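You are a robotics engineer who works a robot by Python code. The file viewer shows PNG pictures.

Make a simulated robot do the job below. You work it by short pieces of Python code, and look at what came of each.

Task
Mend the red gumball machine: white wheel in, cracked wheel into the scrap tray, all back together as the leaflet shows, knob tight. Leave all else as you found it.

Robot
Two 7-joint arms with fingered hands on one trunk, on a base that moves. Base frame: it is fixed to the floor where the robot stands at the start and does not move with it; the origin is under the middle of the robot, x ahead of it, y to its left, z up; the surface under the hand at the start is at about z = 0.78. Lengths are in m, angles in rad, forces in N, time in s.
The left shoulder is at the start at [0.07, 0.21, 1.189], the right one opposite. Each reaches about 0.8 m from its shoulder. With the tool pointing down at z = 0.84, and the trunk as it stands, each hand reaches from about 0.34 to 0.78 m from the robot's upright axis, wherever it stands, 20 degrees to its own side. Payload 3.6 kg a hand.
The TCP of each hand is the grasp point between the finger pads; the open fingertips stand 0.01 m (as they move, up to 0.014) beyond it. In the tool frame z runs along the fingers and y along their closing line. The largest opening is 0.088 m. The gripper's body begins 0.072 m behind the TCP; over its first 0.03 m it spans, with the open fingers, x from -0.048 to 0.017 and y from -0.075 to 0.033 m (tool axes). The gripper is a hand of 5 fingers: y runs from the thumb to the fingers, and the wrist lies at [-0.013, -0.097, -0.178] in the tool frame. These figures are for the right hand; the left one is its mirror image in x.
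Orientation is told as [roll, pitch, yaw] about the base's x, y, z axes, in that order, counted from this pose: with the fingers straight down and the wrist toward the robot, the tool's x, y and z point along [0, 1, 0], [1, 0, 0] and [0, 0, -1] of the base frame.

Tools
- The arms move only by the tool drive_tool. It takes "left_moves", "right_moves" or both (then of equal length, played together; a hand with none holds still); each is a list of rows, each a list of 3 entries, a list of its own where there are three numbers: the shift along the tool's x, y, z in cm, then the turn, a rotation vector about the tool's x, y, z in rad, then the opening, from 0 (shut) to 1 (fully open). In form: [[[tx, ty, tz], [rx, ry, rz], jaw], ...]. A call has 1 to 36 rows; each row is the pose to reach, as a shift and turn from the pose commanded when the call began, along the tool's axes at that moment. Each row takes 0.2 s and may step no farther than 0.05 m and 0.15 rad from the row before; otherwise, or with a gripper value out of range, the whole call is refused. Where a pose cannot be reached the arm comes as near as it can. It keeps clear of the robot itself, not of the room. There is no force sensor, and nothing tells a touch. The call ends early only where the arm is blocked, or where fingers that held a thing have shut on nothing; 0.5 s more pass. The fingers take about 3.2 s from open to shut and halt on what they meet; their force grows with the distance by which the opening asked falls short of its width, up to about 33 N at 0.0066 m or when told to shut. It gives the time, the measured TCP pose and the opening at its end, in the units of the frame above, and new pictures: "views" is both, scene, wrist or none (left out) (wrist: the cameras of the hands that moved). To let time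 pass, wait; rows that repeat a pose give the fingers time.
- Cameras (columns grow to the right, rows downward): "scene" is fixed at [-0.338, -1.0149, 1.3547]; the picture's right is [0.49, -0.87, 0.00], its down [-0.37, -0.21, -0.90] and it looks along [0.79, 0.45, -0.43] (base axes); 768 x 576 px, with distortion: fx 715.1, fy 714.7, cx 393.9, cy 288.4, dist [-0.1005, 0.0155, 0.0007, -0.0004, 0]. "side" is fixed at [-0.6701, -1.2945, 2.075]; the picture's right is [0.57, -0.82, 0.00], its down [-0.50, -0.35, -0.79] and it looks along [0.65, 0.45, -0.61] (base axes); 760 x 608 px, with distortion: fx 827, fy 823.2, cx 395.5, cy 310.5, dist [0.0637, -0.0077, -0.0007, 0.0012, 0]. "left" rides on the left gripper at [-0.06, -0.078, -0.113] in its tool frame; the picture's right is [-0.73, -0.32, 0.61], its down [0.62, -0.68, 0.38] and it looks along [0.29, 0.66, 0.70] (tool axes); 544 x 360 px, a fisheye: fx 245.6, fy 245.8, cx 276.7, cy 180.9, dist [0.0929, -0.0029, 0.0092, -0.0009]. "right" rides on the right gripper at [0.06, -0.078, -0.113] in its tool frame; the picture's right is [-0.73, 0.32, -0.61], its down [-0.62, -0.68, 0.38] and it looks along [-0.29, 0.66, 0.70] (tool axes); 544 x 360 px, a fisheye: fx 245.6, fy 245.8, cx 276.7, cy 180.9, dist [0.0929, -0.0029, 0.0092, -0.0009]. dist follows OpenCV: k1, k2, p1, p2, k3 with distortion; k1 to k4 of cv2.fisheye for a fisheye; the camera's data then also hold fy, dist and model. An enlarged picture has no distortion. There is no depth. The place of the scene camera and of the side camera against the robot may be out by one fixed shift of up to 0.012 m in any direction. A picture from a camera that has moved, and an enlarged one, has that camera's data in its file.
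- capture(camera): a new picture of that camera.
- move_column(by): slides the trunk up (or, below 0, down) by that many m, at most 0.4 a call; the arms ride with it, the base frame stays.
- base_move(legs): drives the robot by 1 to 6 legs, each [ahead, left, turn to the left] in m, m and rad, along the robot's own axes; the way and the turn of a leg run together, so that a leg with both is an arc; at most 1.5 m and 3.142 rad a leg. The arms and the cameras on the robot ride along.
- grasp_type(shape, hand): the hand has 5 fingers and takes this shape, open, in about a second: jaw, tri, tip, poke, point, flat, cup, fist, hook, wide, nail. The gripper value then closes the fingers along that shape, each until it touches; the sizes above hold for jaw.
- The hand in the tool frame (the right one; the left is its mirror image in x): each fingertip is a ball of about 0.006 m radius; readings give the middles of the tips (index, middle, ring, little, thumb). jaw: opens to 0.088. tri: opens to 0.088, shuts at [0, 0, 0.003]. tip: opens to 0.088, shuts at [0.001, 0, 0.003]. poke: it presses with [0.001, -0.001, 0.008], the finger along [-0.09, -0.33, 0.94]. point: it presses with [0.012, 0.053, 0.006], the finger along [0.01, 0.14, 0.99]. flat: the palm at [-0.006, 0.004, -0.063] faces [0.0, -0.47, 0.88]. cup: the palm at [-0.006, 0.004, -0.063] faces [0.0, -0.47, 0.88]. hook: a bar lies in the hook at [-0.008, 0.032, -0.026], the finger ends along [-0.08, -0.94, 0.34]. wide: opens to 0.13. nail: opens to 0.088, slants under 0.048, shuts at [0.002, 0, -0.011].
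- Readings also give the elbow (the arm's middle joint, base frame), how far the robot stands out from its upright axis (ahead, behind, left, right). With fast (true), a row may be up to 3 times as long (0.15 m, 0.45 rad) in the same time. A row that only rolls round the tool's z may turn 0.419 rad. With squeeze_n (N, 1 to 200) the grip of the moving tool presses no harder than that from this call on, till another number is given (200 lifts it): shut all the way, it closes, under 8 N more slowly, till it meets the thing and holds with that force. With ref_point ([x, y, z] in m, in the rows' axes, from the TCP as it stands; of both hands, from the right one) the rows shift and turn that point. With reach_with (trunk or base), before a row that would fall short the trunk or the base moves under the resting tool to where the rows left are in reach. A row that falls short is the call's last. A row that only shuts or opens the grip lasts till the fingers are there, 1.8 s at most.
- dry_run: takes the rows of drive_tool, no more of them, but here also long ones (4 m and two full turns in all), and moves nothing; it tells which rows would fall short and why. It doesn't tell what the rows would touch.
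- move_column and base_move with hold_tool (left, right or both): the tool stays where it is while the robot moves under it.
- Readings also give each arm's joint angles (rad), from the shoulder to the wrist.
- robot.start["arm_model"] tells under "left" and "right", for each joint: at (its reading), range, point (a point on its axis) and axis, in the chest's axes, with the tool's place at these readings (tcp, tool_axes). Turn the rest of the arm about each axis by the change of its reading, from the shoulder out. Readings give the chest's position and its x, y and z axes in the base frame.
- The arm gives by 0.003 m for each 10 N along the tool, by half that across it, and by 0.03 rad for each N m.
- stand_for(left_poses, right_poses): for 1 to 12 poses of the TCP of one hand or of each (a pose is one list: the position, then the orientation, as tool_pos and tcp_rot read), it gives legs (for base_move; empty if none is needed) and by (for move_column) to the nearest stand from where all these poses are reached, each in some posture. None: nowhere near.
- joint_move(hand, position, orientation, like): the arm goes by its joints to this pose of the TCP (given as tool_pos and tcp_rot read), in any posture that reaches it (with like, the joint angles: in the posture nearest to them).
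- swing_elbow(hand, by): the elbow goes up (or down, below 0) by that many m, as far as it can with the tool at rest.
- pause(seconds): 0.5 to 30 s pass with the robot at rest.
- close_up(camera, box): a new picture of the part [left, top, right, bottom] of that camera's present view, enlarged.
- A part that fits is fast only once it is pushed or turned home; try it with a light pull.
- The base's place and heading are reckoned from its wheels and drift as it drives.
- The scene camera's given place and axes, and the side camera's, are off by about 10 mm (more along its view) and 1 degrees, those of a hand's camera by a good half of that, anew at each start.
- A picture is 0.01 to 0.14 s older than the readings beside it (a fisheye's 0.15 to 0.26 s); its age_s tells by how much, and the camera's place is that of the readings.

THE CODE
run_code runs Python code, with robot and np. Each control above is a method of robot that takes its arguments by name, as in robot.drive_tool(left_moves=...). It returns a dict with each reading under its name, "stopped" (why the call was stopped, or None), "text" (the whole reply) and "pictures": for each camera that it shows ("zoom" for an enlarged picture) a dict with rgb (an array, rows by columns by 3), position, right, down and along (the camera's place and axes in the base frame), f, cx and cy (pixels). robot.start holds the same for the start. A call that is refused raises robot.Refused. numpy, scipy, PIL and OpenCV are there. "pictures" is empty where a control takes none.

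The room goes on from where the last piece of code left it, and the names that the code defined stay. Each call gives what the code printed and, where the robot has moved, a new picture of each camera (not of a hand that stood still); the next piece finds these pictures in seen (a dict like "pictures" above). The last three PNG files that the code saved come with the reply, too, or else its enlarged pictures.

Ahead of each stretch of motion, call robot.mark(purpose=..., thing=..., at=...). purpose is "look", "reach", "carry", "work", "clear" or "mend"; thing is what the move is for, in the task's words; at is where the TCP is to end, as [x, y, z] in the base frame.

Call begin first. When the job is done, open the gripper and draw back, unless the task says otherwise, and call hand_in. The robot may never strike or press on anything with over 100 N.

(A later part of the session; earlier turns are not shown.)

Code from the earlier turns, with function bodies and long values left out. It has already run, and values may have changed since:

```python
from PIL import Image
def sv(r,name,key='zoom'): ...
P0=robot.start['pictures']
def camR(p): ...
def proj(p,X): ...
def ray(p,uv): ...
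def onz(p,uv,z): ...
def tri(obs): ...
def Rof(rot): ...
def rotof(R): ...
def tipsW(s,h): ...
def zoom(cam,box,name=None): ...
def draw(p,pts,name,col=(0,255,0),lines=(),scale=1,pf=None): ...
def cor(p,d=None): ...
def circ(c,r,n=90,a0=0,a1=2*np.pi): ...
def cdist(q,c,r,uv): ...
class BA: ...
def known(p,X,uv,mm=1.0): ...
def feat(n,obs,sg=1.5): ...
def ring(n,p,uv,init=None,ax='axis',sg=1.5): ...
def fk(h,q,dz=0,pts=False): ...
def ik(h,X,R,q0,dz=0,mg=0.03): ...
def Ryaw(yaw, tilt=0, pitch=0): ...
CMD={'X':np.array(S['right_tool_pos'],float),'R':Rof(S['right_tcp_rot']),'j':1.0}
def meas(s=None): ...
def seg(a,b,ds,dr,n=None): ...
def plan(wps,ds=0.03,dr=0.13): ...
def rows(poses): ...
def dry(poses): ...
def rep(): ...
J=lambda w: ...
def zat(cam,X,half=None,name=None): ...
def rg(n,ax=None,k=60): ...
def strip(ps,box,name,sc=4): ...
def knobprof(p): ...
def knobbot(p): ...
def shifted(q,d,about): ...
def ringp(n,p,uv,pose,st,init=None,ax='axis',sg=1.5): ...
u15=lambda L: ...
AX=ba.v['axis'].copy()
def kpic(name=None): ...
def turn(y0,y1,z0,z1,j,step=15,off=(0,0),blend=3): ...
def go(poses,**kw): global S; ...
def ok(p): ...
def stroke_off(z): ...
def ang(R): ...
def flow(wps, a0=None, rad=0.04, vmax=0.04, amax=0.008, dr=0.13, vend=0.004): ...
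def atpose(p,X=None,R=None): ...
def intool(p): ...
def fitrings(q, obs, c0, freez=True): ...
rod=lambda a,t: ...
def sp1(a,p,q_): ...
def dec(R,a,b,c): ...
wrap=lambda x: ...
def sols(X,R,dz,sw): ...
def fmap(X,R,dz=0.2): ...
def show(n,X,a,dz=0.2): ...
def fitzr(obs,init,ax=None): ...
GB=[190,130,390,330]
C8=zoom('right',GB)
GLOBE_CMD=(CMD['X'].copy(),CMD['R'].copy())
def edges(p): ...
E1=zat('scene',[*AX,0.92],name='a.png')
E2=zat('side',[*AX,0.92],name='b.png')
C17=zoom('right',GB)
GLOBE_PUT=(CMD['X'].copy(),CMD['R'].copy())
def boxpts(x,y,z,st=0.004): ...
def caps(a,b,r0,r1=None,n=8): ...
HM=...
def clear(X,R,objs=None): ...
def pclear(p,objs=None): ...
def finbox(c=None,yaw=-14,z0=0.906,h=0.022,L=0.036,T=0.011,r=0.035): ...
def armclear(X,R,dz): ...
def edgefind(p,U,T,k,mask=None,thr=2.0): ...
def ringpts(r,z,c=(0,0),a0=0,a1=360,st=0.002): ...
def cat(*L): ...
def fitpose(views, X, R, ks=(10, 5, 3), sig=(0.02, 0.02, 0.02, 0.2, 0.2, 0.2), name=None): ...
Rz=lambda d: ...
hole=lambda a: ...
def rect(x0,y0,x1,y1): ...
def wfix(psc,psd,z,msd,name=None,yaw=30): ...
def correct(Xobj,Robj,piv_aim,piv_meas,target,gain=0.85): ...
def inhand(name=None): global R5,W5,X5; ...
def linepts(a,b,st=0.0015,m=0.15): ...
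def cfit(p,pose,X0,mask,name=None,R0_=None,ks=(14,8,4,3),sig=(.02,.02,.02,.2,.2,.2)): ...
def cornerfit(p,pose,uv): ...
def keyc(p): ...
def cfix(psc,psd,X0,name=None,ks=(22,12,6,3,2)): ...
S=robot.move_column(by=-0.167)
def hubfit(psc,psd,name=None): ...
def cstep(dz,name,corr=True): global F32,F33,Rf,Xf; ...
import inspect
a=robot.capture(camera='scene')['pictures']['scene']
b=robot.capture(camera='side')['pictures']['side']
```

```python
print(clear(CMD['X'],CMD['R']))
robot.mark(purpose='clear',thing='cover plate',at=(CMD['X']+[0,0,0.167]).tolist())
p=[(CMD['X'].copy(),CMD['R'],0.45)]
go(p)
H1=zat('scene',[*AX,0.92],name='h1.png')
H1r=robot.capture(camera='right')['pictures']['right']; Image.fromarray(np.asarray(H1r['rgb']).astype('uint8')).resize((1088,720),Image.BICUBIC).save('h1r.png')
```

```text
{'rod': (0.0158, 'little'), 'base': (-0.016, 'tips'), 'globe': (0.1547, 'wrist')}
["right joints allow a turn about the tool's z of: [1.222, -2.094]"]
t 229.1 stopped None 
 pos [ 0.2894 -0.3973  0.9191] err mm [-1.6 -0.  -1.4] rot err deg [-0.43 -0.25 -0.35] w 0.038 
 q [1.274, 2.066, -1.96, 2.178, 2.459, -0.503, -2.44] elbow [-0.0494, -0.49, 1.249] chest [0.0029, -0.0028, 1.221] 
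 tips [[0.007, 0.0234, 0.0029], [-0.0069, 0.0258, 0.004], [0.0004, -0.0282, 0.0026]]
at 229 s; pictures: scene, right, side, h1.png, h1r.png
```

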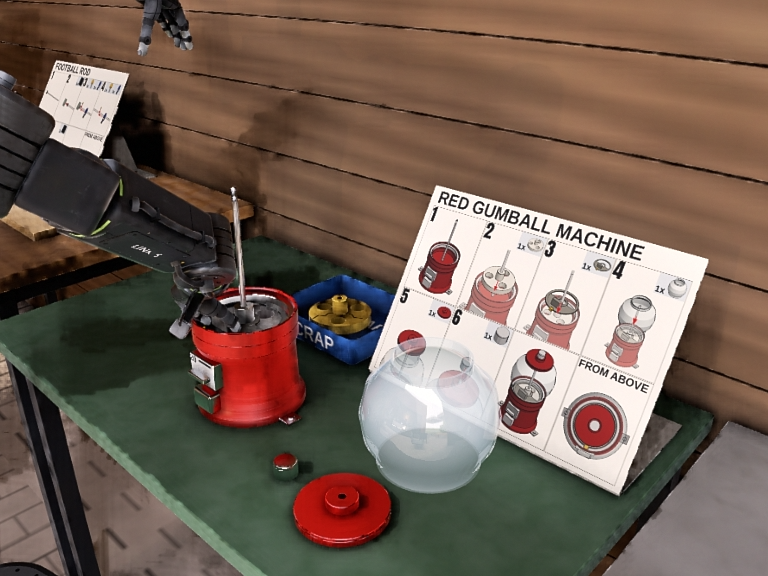

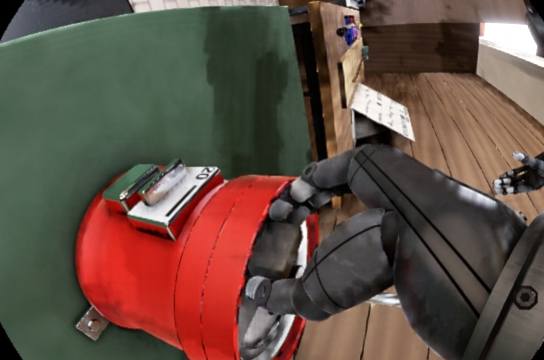

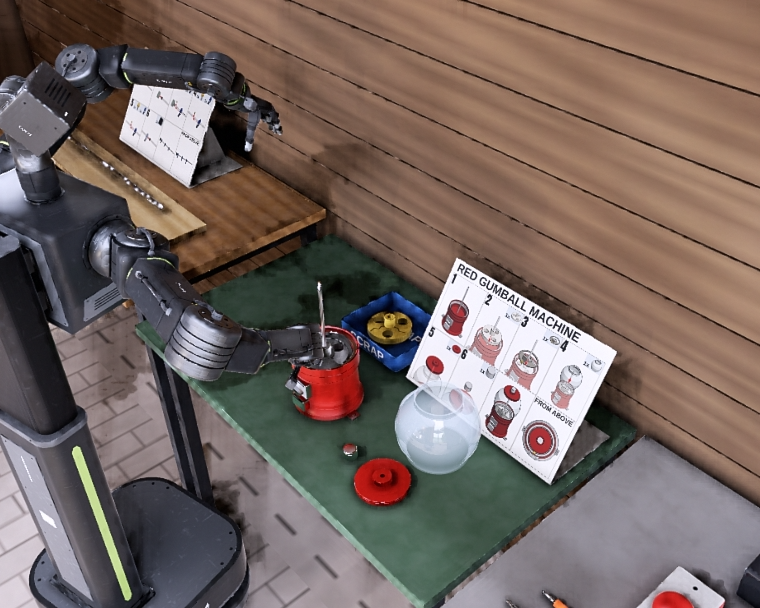

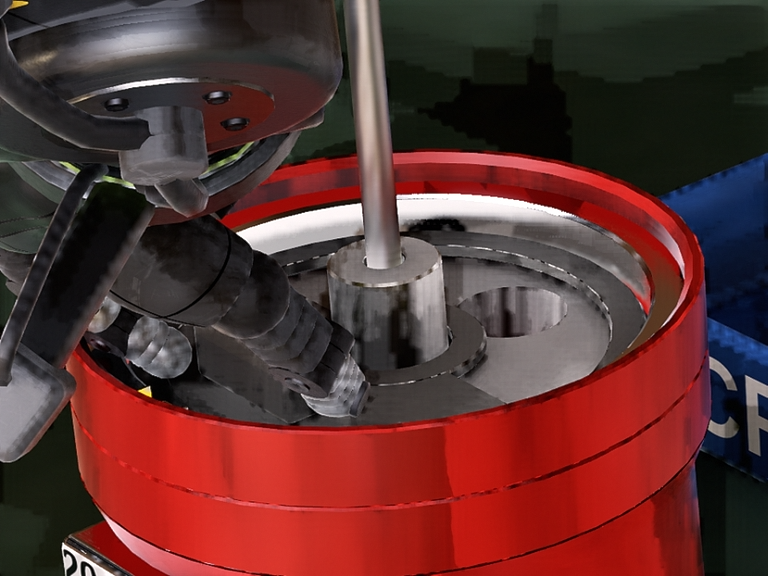

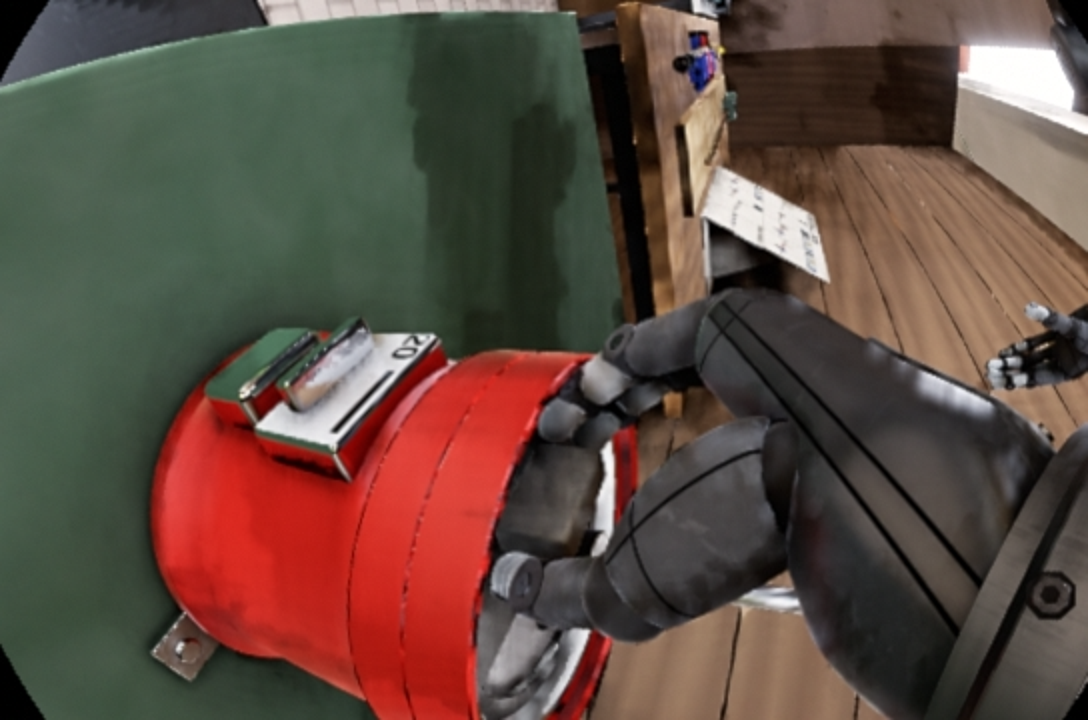

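```python
z0=S['chest position'][2]
S=robot.move_column(by=0.167); CMD['X']=CMD['X']+[0,0,S['chest position'][2]-z0]; rep()
H2=zat('scene',[*AX,0.92]); H3=zat('side',[*AX,0.92])
print(np.asarray(E1['rgb']).shape,np.asarray(E2['rgb']).shape,E1['cx'],H2['cx'],E1['f'],H2['f'],E2['cx'],H3['cx'])
strip([E1,H2],[60,130,720,460],'h2.png',1); strip([E2,H3],[170,150,600,460],'h3.png',2)
```

```text
t 231.9 stopped None 
 pos [ 0.2888 -0.3967  1.085 ] err mm [-2.2  0.6 -3.5] rot err deg [-0.43 -0.25 -0.35] w 0.0392 
 q [1.267, 2.065, -1.957, 2.18, 2.466, -0.499, -2.445] elbow [-0.0479, -0.4936, 1.4146] chest [0.002, -0.0027, 1.389] 
 tips [[0.0071, 0.0247, 0.004], [-0.0069, 0.0258, 0.004], [0.0004, -0.0267, 0.0027]]
(576, 768, 3) (607, 760, 3) 1276.0 1276.0 4225.8 4225.8 796.9 796.9
at 232 s; pictures: scene, right, left, side, h2.png, h3.png
```

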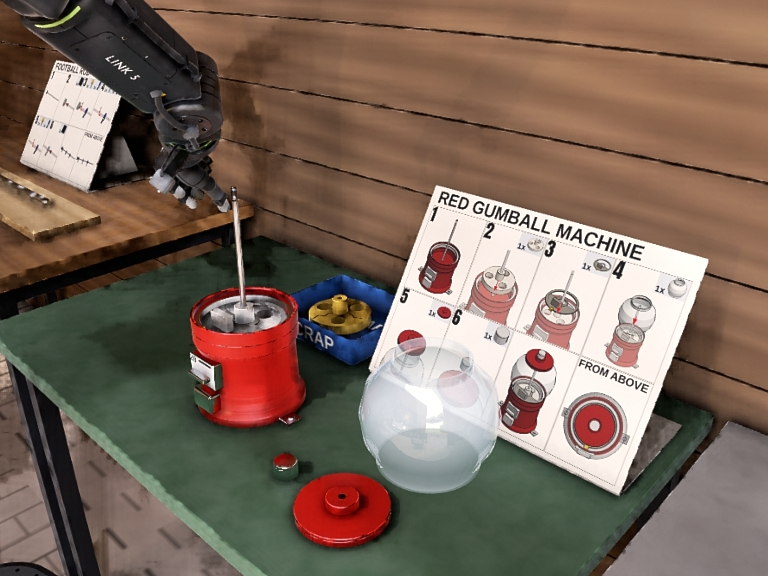

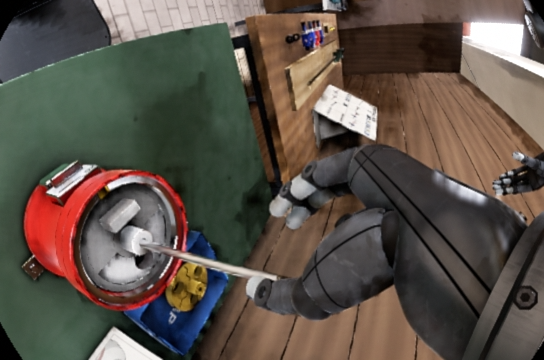

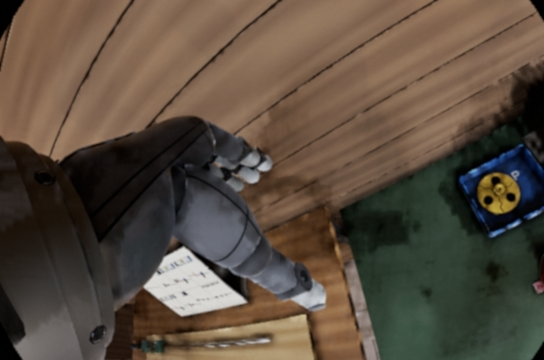

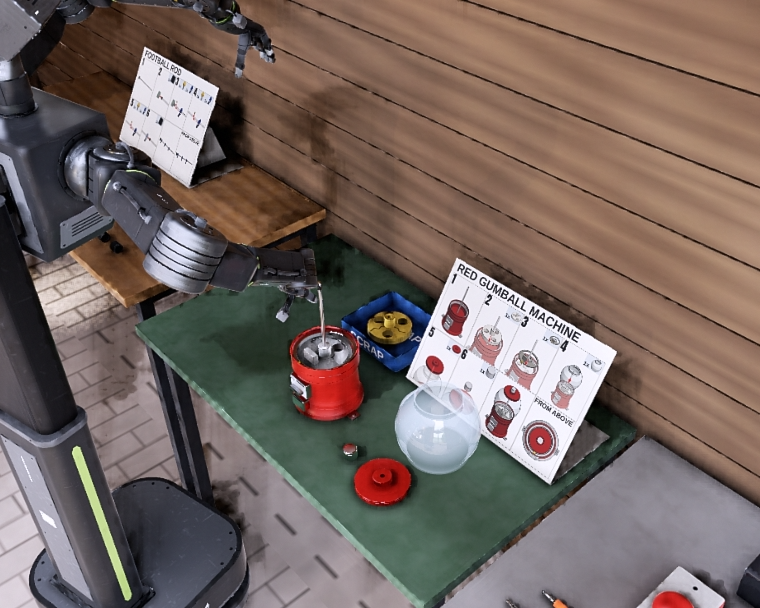

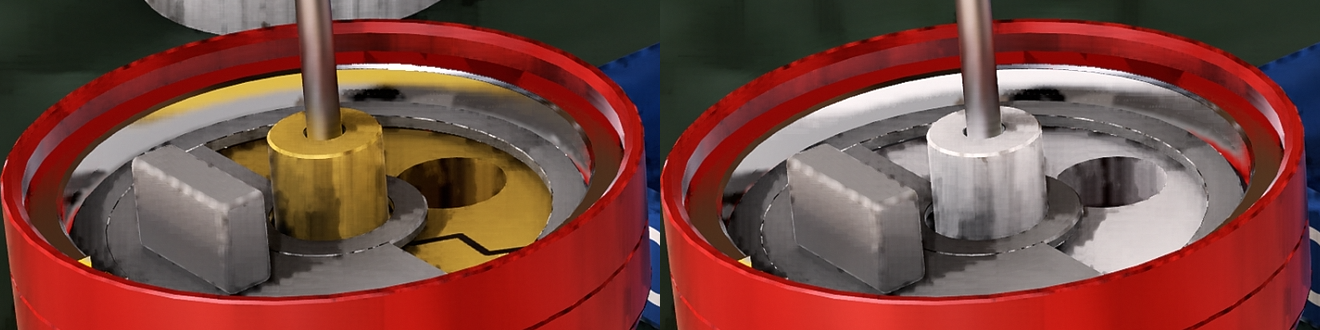

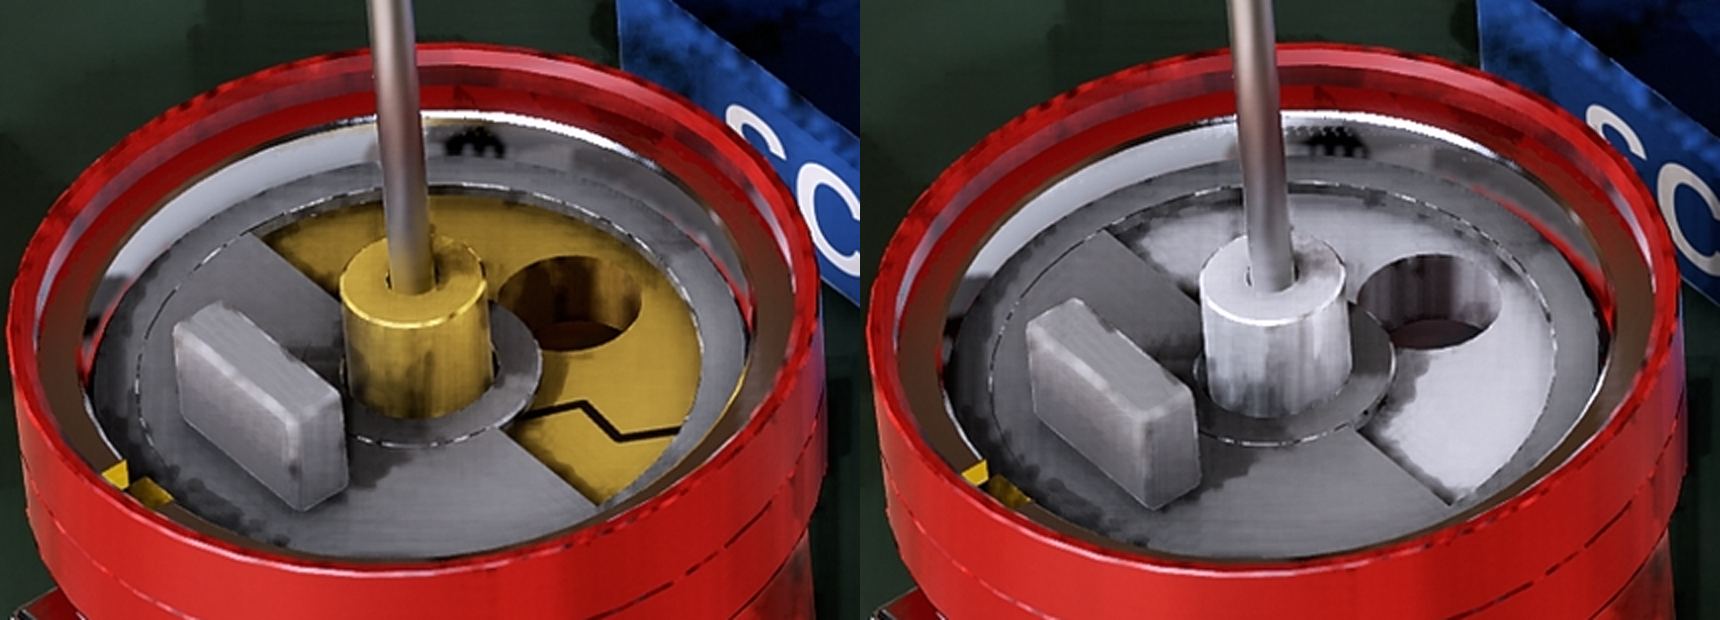

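```python
GC=np.array([0.327,-0.692])
J1=zat('scene',[*GC,0.86],half=115,name='j1.png'); J2=zat('side',[*GC,0.86],half=64,name='j2.png')
J3=zat('scene',[*GC,0.925],half=64,name='j3.png')
```

```text
at 232 s; pictures: j1.png, j2.png, j3.png
```

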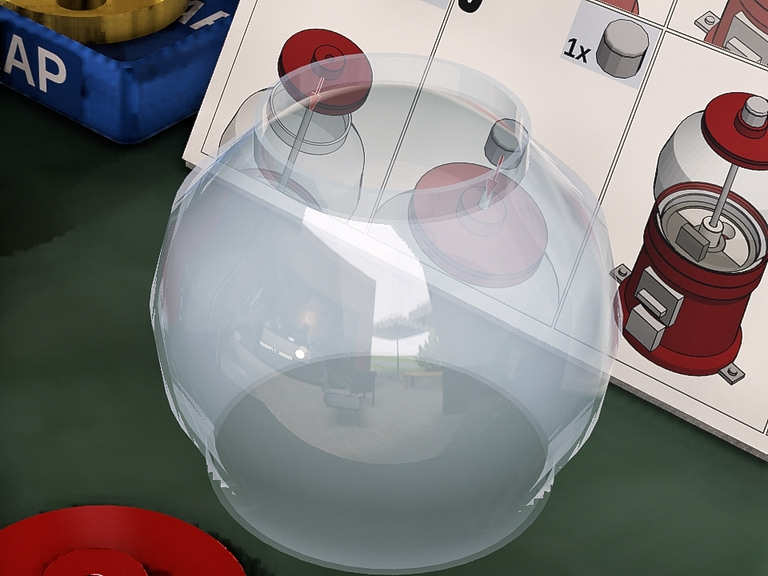

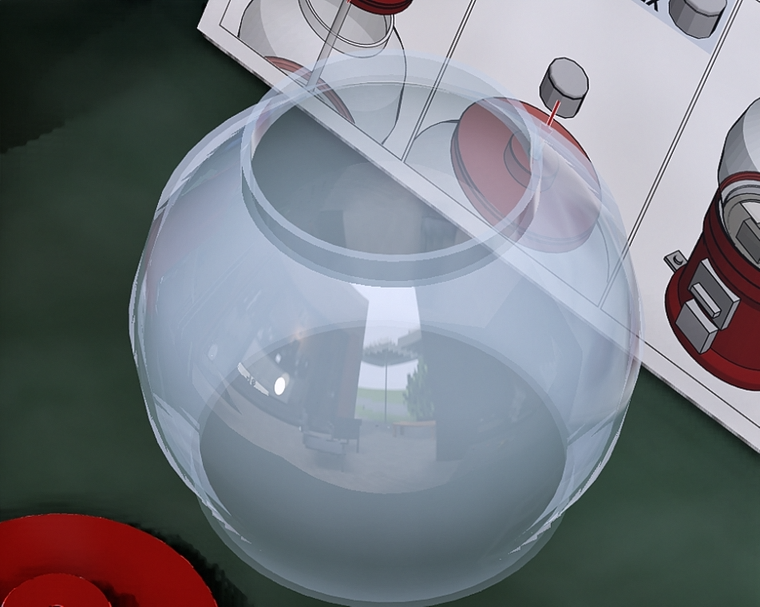

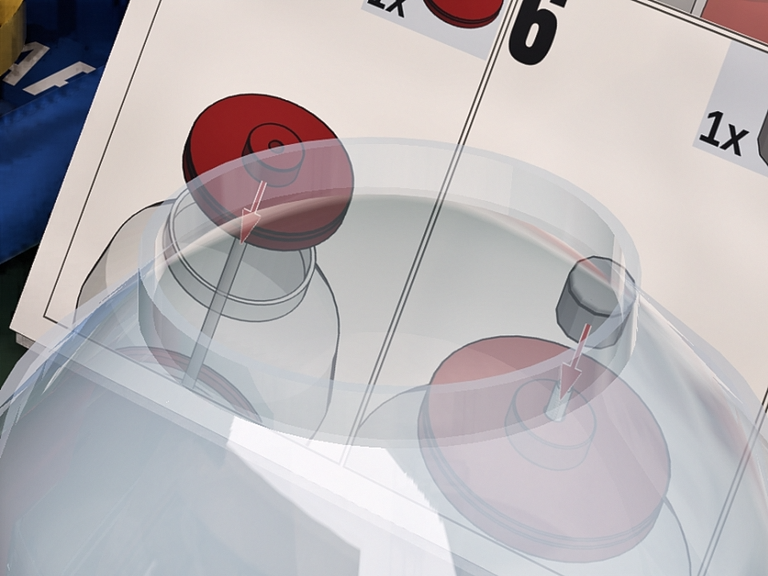

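```python
def toward(cam,X):
    v=np.array(P0[cam]['position'])[:2]-np.array(X)[:2]; return np.degrees(np.arctan2(v[1],v[0]))
def globemodel(cam,X):
    t=toward(cam,X)
    return cat(ringpts(0.0497,0.150,a0=t+90,a1=t+270),ringpts(0.0497,0.138,a0=t-70,a1=t+70),ringpts(0.0674,0,a0=t-70,a1=t+70))
J2=zat('side',[*GC,0.85],half=72)
X,R,e=fitpose([(cor(J1),globemodel('scene',GC),None,1),(cor(J2),globemodel('side',GC),None,1)],[*GC,0.78],np.eye(3),ks=(6,4,2),sig=(.02,.02,.02,.003,.003,.003),name='f.png')
print(X,R[:,2],e)
draw(cor(J2),[],'d.png',lines=[circ([*GC,0.93],0.0497),circ([*GC,0.918],0.0497),circ([*GC,0.78],0.0674)],scale=1.5)
print(GLOBE_CMD,GLOBE_PUT)
```

```text
[ 0.3282 -0.6928  0.7814] [-0.0035 -0.0026  1.    ] 0.25
(array([ 0.3279, -0.4023,  1.0538]), array([[ 0.,  1.,  0.],
       [ 1.,  0.,  0.],
       [ 0.,  0., -1.]])) (array([ 0.332 , -0.69  ,  0.9195]), array([[ 0.7071,  0.7071,  0.    ],
       [ 0.7071, -0.7071,  0.    ],
       [ 0.    ,  0.    , -1.    ]]))
at 232 s; pictures: f.png, d.png
```

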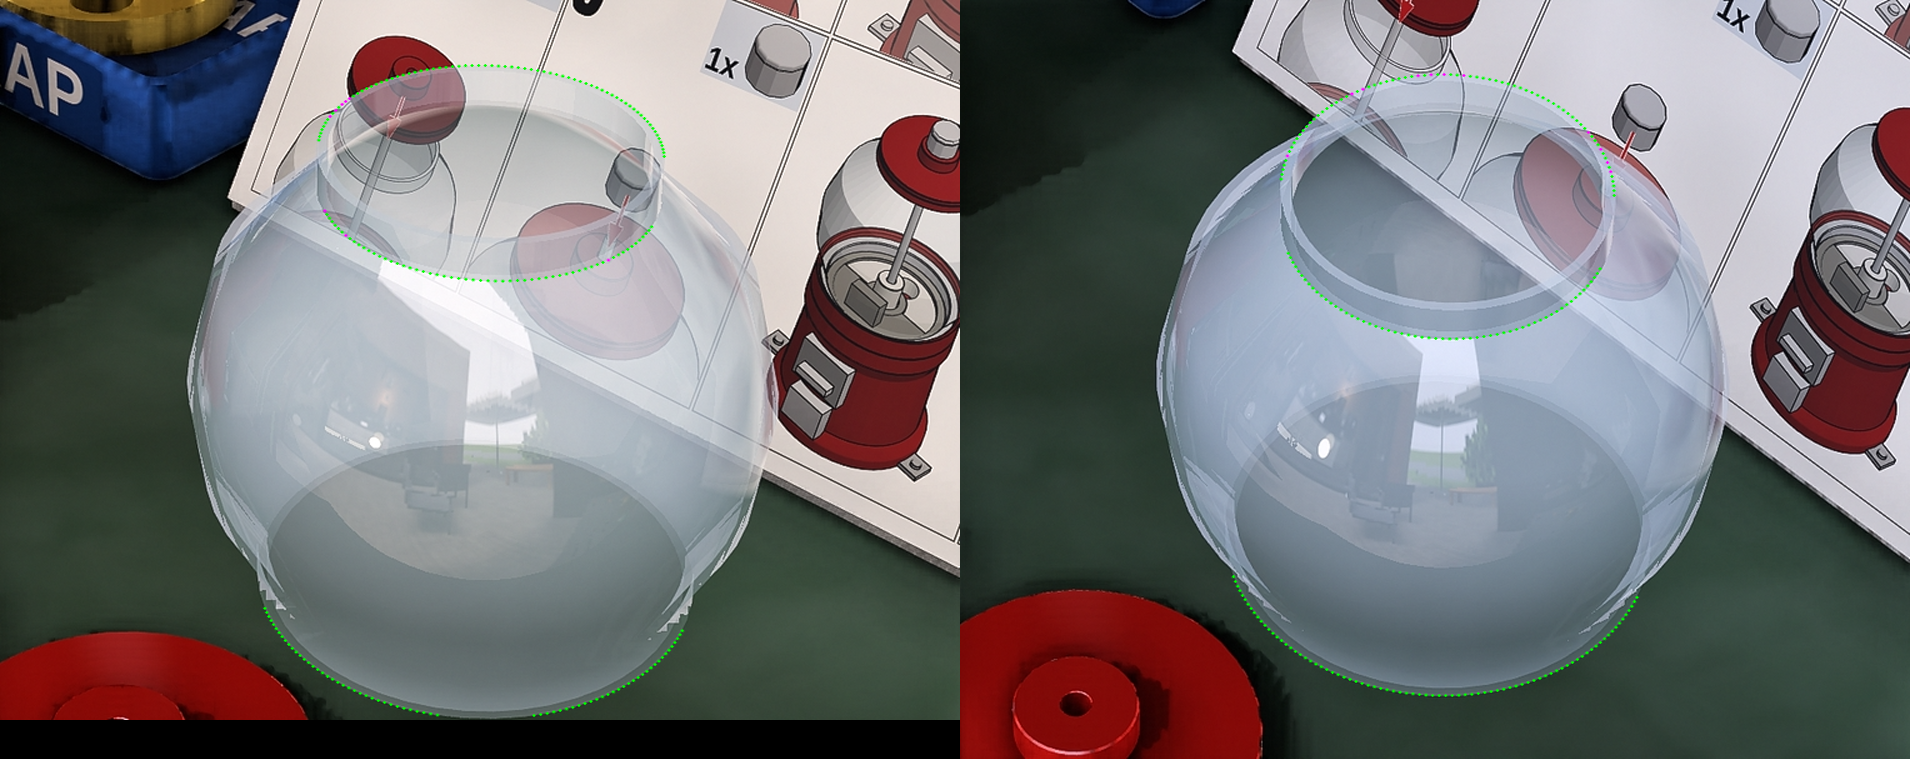

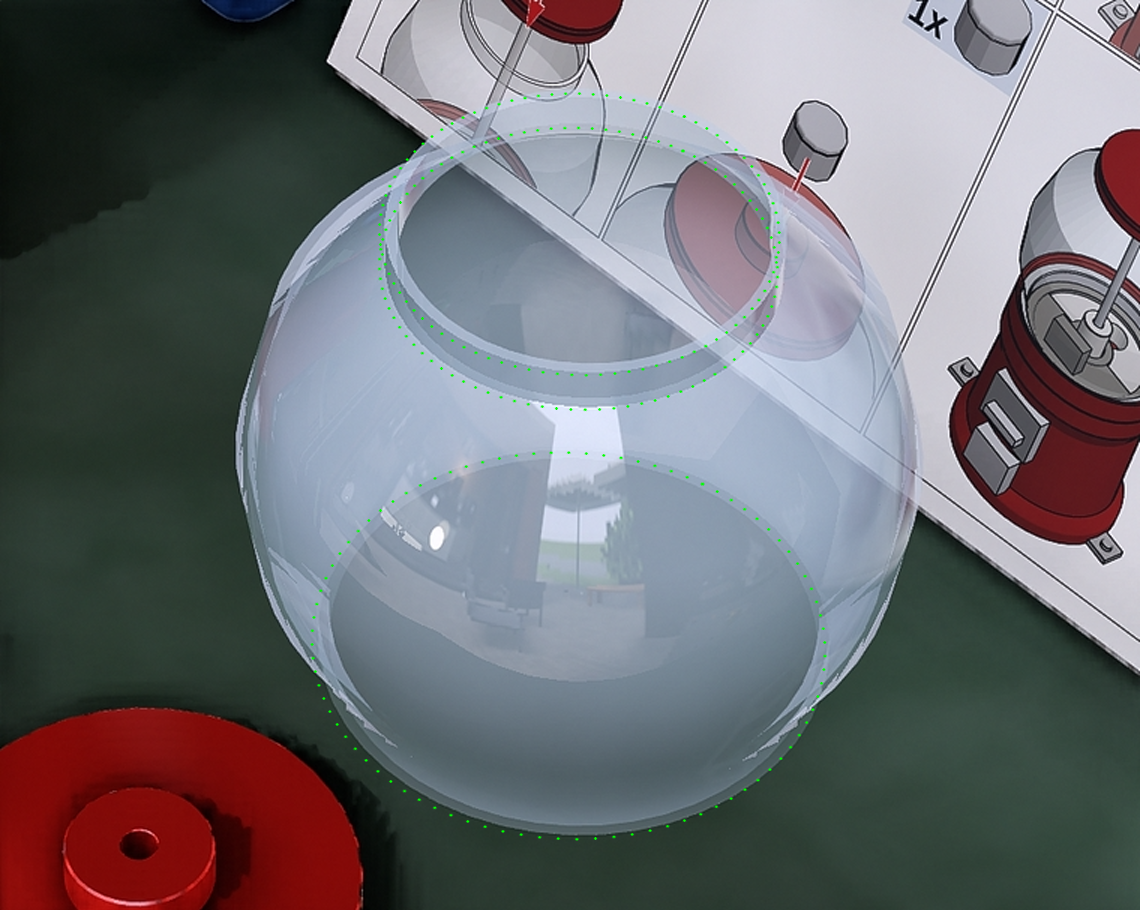

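```python
GC=np.array([0.3282,-0.6928]); RG=Ryaw(-45); XG=np.array([*GC,0.9215])+RG@np.array([0.004,0,0]); print(XG)
p=flow([dict(X=[0.262,-0.43,1.14],a=(68,-27,0),j=0.55),dict(X=[0.30,-0.60,1.10],a=(-5,-6,0),j=0.9,r=0.07),dict(X=[XG[0],XG[1],0.96],a=(-45,0,0),j=1)],a0=(84,-35,0),vmax=0.03)
print(len(p),pclear(p))
r=robot.dry_run(right_moves=rows(p)); print(r['text'])
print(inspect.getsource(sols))
for sw in range(0,181,20):
    print(sw,[np.round(s[0],2) for s in sols(XG,RG,0.2,sw)])
```

```text
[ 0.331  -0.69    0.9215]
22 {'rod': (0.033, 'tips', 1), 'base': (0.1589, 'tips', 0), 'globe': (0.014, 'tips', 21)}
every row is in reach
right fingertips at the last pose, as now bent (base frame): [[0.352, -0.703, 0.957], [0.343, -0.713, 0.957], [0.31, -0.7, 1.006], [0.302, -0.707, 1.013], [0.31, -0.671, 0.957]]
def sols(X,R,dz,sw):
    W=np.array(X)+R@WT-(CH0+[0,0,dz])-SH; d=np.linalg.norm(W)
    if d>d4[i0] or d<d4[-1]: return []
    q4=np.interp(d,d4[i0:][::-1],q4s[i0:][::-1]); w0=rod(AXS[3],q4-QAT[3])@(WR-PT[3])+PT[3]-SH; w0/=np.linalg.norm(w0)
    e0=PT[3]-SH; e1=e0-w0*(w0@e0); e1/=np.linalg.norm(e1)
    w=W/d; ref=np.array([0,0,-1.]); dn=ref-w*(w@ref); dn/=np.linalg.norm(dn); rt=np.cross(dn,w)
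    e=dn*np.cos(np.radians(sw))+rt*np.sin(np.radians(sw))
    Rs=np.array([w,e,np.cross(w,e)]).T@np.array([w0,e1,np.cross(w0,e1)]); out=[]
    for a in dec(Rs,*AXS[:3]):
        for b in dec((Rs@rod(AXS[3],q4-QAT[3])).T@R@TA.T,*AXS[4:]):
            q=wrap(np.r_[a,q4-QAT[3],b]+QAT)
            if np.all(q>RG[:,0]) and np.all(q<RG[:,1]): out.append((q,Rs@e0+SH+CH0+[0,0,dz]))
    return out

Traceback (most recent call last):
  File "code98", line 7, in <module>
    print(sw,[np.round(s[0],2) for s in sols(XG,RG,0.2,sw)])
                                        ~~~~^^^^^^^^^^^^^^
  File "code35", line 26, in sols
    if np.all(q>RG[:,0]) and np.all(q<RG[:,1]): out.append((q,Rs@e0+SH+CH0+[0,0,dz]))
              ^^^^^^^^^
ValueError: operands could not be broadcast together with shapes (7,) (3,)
at 232 s; pictures: scene, side
```

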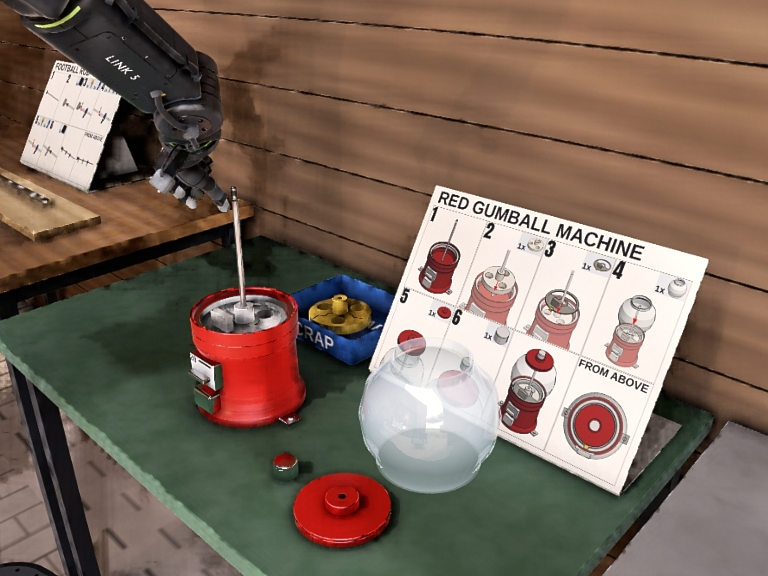

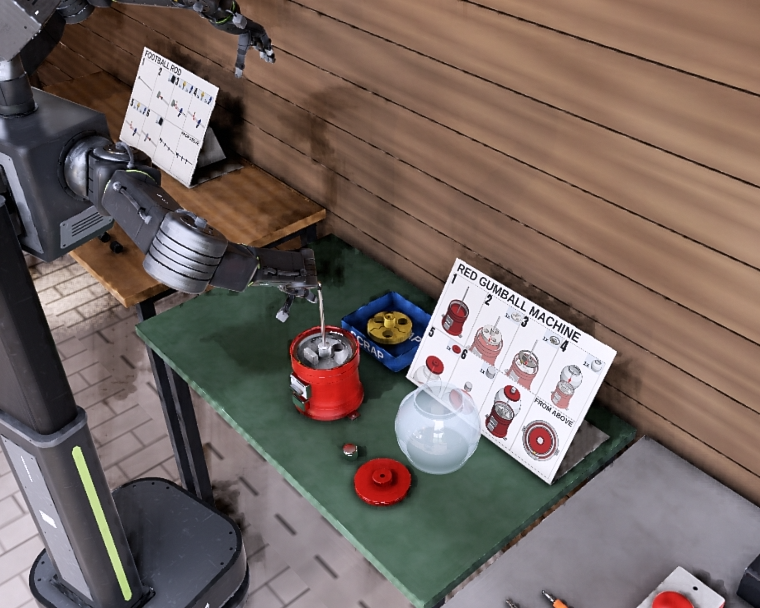

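```python
am=robot.start['arm_model']['right']
print(type(am), am.keys() if isinstance(am,dict) else len(am))
RGL=Ryaw(-45)
js=am['joints'] if 'joints' in am else None
RG=np.array([j['range'] for j in js]) if js else np.array(am['range']); print(RG)
for nm,(X_,R_) in dict(table=(XG,RGL),high=([0.33,-0.55,1.28],Ryaw(-22)),over=([0.328,-0.402,1.28],Ryaw(0)),seat=([0.328,-0.402,1.055],Ryaw(0)),now=(CMD['X'],CMD['R'])).items():
    print(nm)
    for sw in range(0,181,20):
        so=sols(X_,R_,0.2,sw)
        if so: print(' ',sw,[np.round(s[0],2).tolist() for s in so])
```

```text
<class 'dict'> dict_keys(['at', 'range', 'point', 'axis', 'slides', 'tcp', 'tool_axes'])
[[-1.1519  2.9671]
 [-0.4014  2.5656]
 [-2.5656  2.5656]
 [ 0.0349  2.5133]
 [-2.8623  2.8623]
 [-1.4137  1.4137]
 [-3.002   3.002 ]]
table
  0 [[0.2, 0.44, 1.11, 1.08, 0.27, -0.97, -0.46]]
  20 [[0.04, 0.53, 0.89, 1.08, 0.44, -0.9, -0.25], [0.04, 0.53, 0.89, 1.08, -2.7, 0.9, 2.89]]
  40 [[-0.11, 0.65, 0.67, 1.08, 0.6, -0.81, -0.04]]
  60 [[-0.23, 0.8, 0.45, 1.08, 0.74, -0.7, 0.17], [-0.23, 0.8, 0.45, 1.08, -2.4, 0.7, -2.97]]
  80 [[-0.32, 0.97, 0.21, 1.08, 0.87, -0.56, 0.39], [-0.32, 0.97, 0.21, 1.08, -2.28, 0.56, -2.75]]
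  100 [[-0.35, 1.14, -0.07, 1.08, 0.95, -0.42, 0.63], [-0.35, 1.14, -0.07, 1.08, -2.19, 0.42, -2.51]]
  120 [[-0.2, 1.31, -0.51, 1.08, 0.95, -0.27, 0.95], [-0.2, 1.31, -0.51, 1.08, -2.19, 0.27, -2.19]]
  140 [[0.51, 1.41, -1.5, 1.08, 0.57, -0.13, 1.63], [0.51, 1.41, -1.5, 1.08, -2.57, 0.13, -1.51]]
high
  80 [[1.66, 2.05, -1.4, 2.04, 1.41, -1.21, 0.4], [1.66, 2.05, -1.4, 2.04, -1.73, 1.21, -2.75]]
  100 [[1.11, 2.15, -1.11, 2.04, 1.57, -0.91, 0.42], [1.11, 2.15, -1.11, 2.04, -1.57, 0.91, -2.72]]
  120 [[0.69, 2.3, -0.97, 2.04, 1.77, -0.61, 0.38], [0.69, 2.3, -0.97, 2.04, -1.37, 0.61, -2.76]]
  140 [[0.36, 2.46, -0.94, 2.04, 2.19, -0.33, 0.11]]
  180 [[2.95, 0.35, 2.09, 2.04, -1.97, -0.44, -1.73], [2.95, 0.35, 2.09, 2.04, 1.17, 0.44, 1.41]]
over
  80 [[1.69, 2.03, -1.38, 2.41, 1.51, -1.21, 0.42], [1.69, 2.03, -1.38, 2.41, -1.63, 1.21, -2.72]]
  100 [[1.09, 2.15, -0.99, 2.41, 1.62, -0.88, 0.42], [1.09, 2.15, -0.99, 2.41, -1.52, 0.88, -2.72]]
  120 [[0.69, 2.35, -0.82, 2.41, 1.77, -0.55, 0.36], [0.69, 2.35, -0.82, 2.41, -1.37, 0.55, -2.79]]
seat
  40 [[-0.48, 0.39, 0.65, 2.28, 0.77, -1.36, -0.18], [-0.48, 0.39, 0.65, 2.28, -2.38, 1.36, 2.96]]
  60 [[-0.68, 0.65, 0.59, 2.28, 0.82, -1.13, 0.06], [2.46, 2.49, -2.55, 2.28, 0.82, -1.13, 0.06]]
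  80 [[-0.92, 0.91, 0.6, 2.28, 0.81, -0.89, 0.32], [-0.92, 0.91, 0.6, 2.28, -2.33, 0.89, -2.82], [2.22, 2.24, -2.54, 2.28, 0.81, -0.89, 0.32], [2.22, 2.24, -2.54, 2.28, -2.33, 0.89, -2.82]]
  100 [[1.84, 1.99, -2.38, 2.28, 0.7, -0.67, 0.65], [1.84, 1.99, -2.38, 2.28, -2.44, 0.67, -2.49]]
  120 [[1.0, 1.83, -1.75, 2.28, 0.41, -0.49, 1.16], [1.0, 1.83, -1.75, 2.28, -2.73, 0.49, -1.98]]
  140 [[-0.04, 1.92, -0.9, 2.28, -0.11, -0.44, 1.89]]
  160 [[2.62, 0.99, 2.51, 2.28, -0.56, -0.55, 2.54], [2.62, 0.99, 2.51, 2.28, 2.58, 0.55, -0.6], [-0.53, 2.15, -0.63, 2.28, -0.56, -0.55, 2.54], [-0.53, 2.15, -0.63, 2.28, 2.58, 0.55, -0.6]]
  180 [[2.34, 0.74, 2.56, 2.28, -0.76, -0.75, 2.96], [2.34, 0.74, 2.56, 2.28, 2.38, 0.75, -0.18], [-0.8, 2.4, -0.58, 2.28, -0.76, -0.75, 2.96], [-0.8, 2.4, -0.58, 2.28, 2.38, 0.75, -0.18]]
now
  60 [[-0.76, 0.57, 0.85, 2.16, 1.66, -1.34, -1.92], [-0.76, 0.57, 0.85, 2.16, -1.49, 1.34, 1.22]]
  80 [[-1.05, 0.77, 0.85, 2.16, 1.83, -1.03, -1.98], [-1.05, 0.77, 0.85, 2.16, -1.31, 1.03, 1.16], [2.1, 2.38, -2.29, 2.16, 1.83, -1.03, -1.98], [2.1, 2.38, -2.29, 2.16, -1.31, 1.03, 1.16]]
  100 [[1.73, 2.19, -2.19, 2.16, 2.08, -0.74, -2.13], [1.73, 2.19, -2.19, 2.16, -1.06, 0.74, 1.01]]
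  120 [[1.22, 2.04, -1.92, 2.16, 2.53, -0.5, -2.5], [1.22, 2.04, -1.92, 2.16, -0.61, 0.5, 0.65]]
  140 [[0.52, 2.0, -1.47, 2.16, 0.17, 0.43, -0.05]]
  160 [[-0.11, 2.09, -1.08, 2.16, -2.31, -0.59, 2.52], [-0.11, 2.09, -1.08, 2.16, 0.83, 0.59, -0.62]]
  180 [[2.59, 0.88, 2.25, 2.16, -1.96, -0.85, 2.26], [2.59, 0.88, 2.25, 2.16, 1.18, 0.85, -0.88], [-0.56, 2.26, -0.89, 2.16, -1.96, -0.85, 2.26], [-0.56, 2.26, -0.89, 2.16, 1.18, 0.85, -0.88]]
at 232 s; pictures: none, as the robot has not moved
```

```python
robot.mark(purpose='reach',thing='globe',at=XG.tolist())
go(p,squeeze_n=24)
S=robot.grasp_type(shape='wide',hand='right'); CMD['j']=1; rep()
print(S['right_fingertips'])
L1=zoom('right',GB,'l1.png'); L2=zat('scene',[*GC,0.94],half=80,name='l2.png')
strip([C8,C17,L1],[0,0,np.asarray(L1['rgb']).shape[1],np.asarray(L1['rgb']).shape[0]],'l3.png',1)
```

```text
time_s: 237.0
left_tool_pos: [0.5412, -0.0897, 1.3981]
left_tcp_rot: [0.001, 0.001, 0.0]
left_grip_width: 0.0874
left_shape: jaw
left_fingertips: [[-0.005, 0.0494, 0.002], [0.0099, 0.05, 0.0029], [0.0227, 0.0504, -0.0003], [0.0364, 0.0482, -0.0164], [-0.0002, -0.0495, 0.0012]]
left_joint angles: [2.152, 0.047, -1.719, 1.346, -1.6, 1.41, -1.834]
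left_elbow: [0.3305, 0.1952, 1.553]
right_tool_pos: [0.3286, -0.6884, 0.9616]
right_tcp_rot: [-0.007, -0.011, -0.774]
right_grip_width: 0.0833
right_shape: tri
right_fingertips: [[0.008, 0.05, 0.0018], [-0.0081, 0.0497, 0.0029], [-0.0212, -0.0056, -0.0459], [-0.0315, -0.0069, -0.0519], [0.0002, -0.0499, 0.0007]]
right_joint angles: [-1.136, 1.763, -0.073, 1.279, 2.869, 0.166, -0.412]
right_elbow: [0.1343, -0.5112, 1.3859]
right hand out of reach, approached as far as the arm can: row 22 (row 22: joint 1, 5 at its end (1 is at the shoulder); short by 0.004 m and 0.017 rad)
right joints allow a turn about the tool's z of: [0.0, 0.0]
trunk travel left (down, up): [-0.924, 0.016]
robot x, y, heading: [-0.0012, -0.0035, 0.007]
stands out: [0.605, 0.267, 0.267, 0.744]
chest position: [0.0022, -0.0032, 1.3886]
chest axes: [[1.0, 0.0, -0.002], [0.0, 1.0, 0.0024], [0.002, -0.0024, 1.0]]
Traceback (most recent call last):
  File "code100", line 2, in <module>
    go(p,squeeze_n=24)
    ~~^^^^^^^^^^^^^^^^
  File "code22", line 26, in go
    print(S['text']); raise RuntimeError('stopped: '+str(S['stopped']))
                      ^^^^^^^^^^^^^^^^^^^^^^^^^^^^^^^^^^^^^^^^^^^^^^^^^
RuntimeError: stopped: None
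at 237 s; pictures: scene, right, side
```

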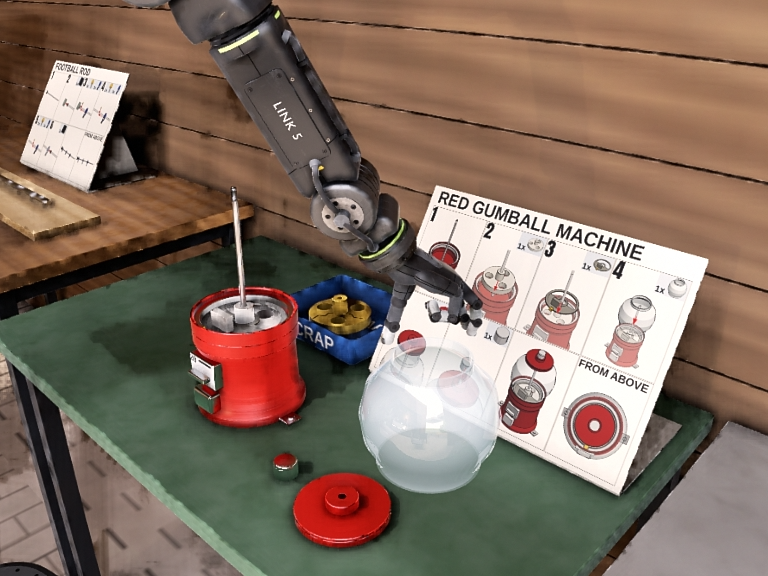

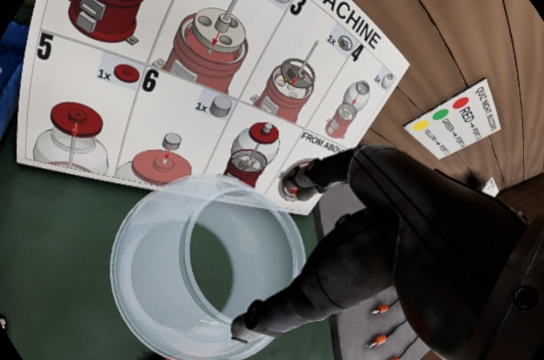

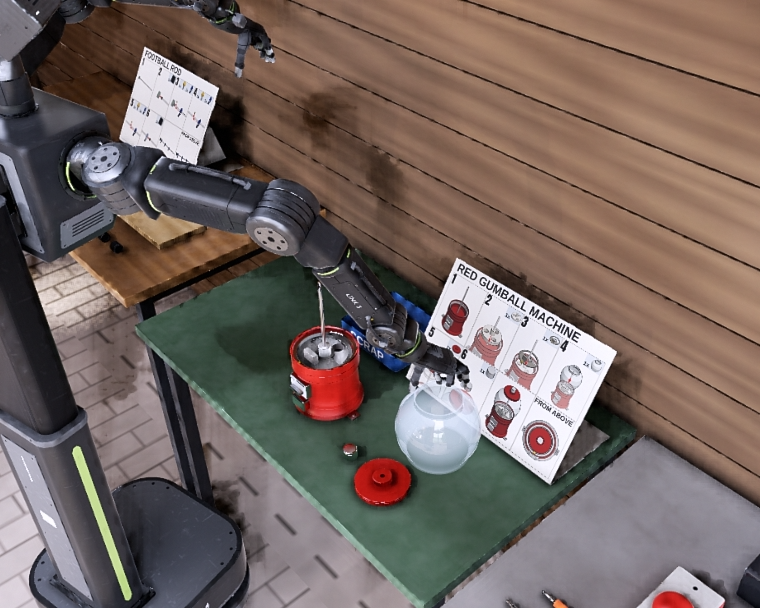

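```python
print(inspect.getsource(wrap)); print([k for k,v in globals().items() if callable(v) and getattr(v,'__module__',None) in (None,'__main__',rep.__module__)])
for dz in (0.16,0.10,0.05,0.0,-0.05):
    print('dz',dz)
    for sw in range(80,181,10):
        so=[s for s in sols(XG,RGL,dz,sw) if s[0][4]>0]
        if so: print(' ',sw,[np.round(s[0],2).tolist() for s in so])
```

```text
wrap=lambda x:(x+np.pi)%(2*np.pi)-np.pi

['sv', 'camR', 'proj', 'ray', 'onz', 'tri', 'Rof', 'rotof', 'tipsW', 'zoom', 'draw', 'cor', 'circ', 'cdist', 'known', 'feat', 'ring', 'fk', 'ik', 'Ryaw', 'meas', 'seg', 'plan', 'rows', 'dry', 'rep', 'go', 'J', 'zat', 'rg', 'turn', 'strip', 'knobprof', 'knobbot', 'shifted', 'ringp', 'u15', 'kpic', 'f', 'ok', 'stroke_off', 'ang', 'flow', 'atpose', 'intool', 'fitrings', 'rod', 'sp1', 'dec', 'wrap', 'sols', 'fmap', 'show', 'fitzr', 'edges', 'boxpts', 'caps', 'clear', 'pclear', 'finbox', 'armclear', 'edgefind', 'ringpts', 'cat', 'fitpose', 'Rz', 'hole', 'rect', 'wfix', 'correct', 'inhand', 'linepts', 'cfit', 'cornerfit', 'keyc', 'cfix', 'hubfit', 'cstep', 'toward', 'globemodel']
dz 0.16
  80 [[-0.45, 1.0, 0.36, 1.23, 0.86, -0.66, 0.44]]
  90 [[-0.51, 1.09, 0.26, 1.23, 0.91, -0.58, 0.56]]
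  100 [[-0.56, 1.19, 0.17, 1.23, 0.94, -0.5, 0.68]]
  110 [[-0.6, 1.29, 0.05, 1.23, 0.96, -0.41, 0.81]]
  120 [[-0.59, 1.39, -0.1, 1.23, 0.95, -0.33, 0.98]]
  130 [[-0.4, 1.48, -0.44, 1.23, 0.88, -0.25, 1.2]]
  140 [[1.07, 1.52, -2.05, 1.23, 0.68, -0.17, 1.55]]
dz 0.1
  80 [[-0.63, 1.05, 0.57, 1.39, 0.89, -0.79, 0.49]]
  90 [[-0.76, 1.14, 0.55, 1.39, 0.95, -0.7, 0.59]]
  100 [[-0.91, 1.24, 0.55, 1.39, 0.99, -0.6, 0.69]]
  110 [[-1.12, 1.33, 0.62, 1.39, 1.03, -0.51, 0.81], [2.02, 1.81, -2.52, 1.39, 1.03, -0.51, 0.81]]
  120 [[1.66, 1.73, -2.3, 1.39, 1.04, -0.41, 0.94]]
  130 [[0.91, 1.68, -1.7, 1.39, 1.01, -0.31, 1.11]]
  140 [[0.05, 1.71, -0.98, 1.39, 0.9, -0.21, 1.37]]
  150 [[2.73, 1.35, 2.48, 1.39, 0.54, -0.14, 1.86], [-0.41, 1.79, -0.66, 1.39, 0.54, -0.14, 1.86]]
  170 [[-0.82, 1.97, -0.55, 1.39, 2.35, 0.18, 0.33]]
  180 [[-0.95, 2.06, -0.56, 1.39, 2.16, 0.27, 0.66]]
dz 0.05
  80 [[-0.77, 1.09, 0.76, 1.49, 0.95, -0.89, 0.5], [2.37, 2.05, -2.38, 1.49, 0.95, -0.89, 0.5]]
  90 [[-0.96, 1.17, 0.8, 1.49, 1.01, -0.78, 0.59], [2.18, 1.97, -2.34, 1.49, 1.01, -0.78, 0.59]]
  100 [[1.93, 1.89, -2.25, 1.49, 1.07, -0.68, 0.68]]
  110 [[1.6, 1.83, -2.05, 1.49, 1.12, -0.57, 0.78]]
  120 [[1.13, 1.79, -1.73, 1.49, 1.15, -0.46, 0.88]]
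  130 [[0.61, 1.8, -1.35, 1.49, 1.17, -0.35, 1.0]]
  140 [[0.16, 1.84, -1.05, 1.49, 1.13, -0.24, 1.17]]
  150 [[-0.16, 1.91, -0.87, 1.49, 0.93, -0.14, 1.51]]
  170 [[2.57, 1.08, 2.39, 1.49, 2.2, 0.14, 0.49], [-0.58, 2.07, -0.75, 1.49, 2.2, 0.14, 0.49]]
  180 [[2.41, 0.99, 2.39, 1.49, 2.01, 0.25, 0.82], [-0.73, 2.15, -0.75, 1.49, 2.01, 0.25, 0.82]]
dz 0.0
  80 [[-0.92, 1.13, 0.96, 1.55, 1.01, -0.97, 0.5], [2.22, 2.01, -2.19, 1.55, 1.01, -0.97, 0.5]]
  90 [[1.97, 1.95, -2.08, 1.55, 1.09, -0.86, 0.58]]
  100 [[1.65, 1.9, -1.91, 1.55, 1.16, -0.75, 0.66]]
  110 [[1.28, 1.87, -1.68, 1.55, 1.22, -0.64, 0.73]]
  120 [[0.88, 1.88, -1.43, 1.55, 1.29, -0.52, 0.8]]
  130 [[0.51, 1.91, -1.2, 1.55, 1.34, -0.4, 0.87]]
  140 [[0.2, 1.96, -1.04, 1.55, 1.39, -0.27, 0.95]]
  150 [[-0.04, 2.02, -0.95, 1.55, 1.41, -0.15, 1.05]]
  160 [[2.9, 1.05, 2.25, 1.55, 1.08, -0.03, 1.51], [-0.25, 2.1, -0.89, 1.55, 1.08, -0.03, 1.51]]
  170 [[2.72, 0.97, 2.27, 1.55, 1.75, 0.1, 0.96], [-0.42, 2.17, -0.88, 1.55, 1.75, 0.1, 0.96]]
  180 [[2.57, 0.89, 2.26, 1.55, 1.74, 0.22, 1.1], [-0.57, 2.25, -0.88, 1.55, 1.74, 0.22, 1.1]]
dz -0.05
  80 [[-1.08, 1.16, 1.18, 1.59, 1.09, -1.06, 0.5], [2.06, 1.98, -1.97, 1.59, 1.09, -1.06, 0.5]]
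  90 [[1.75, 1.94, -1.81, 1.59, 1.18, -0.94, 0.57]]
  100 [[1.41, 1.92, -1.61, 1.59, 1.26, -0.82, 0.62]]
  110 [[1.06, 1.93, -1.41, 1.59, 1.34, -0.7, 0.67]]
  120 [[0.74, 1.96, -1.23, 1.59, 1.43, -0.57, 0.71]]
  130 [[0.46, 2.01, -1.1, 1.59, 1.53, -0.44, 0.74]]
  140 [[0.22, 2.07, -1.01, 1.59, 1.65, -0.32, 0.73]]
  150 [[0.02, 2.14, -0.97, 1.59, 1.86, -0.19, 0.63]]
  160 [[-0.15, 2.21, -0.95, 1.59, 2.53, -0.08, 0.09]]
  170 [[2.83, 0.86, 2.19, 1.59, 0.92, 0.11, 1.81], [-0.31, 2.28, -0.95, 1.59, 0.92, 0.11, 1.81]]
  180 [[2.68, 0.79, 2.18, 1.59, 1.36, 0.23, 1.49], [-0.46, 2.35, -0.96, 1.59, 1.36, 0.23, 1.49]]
at 237 s; pictures: none, as the robot has not moved
```

```python
robot.mark(purpose='reach',thing='globe',at=XG.tolist())
S=robot.move_column(by=-0.16,hold_tool='right'); print(S['text'].split('right_tool_pos')[1]); rep()
```

```text
: [0.3283, -0.6883, 0.9642]
right_tcp_rot: [-0.007, -0.012, -0.773]
right_grip_width: 0.0833
right_shape: tri
right_fingertips: [[0.008, 0.05, 0.0018], [-0.0081, 0.0497, 0.0029], [-0.0212, -0.0056, -0.0459], [-0.0315, -0.0069, -0.0519], [0.0002, -0.0499, 0.0007]]
right_joint angles: [-0.241, 2.136, -0.925, 1.597, 2.803, 0.037, -0.206]
right_elbow: [0.1219, -0.4825, 1.3661]
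trunk travel left (down, up): [-0.764, 0.176]
robot x, y, heading: [-0.0012, -0.0035, 0.007]
stands out: [0.605, 0.267, 0.267, 0.743]
chest position: [0.0029, -0.0017, 1.2282]
chest axes: [[1.0, 0.0, -0.0023], [0.0, 1.0, 0.0022], [0.0023, -0.0022, 1.0]]
t 239.9 stopped None 
 pos [ 0.3283 -0.6883  0.9642] err mm [-0.3  0.1  2.6] rot err deg [-0.04 -0.04  0.06] w 0.0833 
 q [-0.241, 2.136, -0.925, 1.597, 2.803, 0.037, -0.206] elbow [0.1219, -0.4825, 1.3661] chest [0.0029, -0.0017, 1.2282] 
 tips [[0.008, 0.05, 0.0018], [-0.0081, 0.0497, 0.0029], [0.0002, -0.0499, 0.0007]]
at 240 s; pictures: scene, left, side
```

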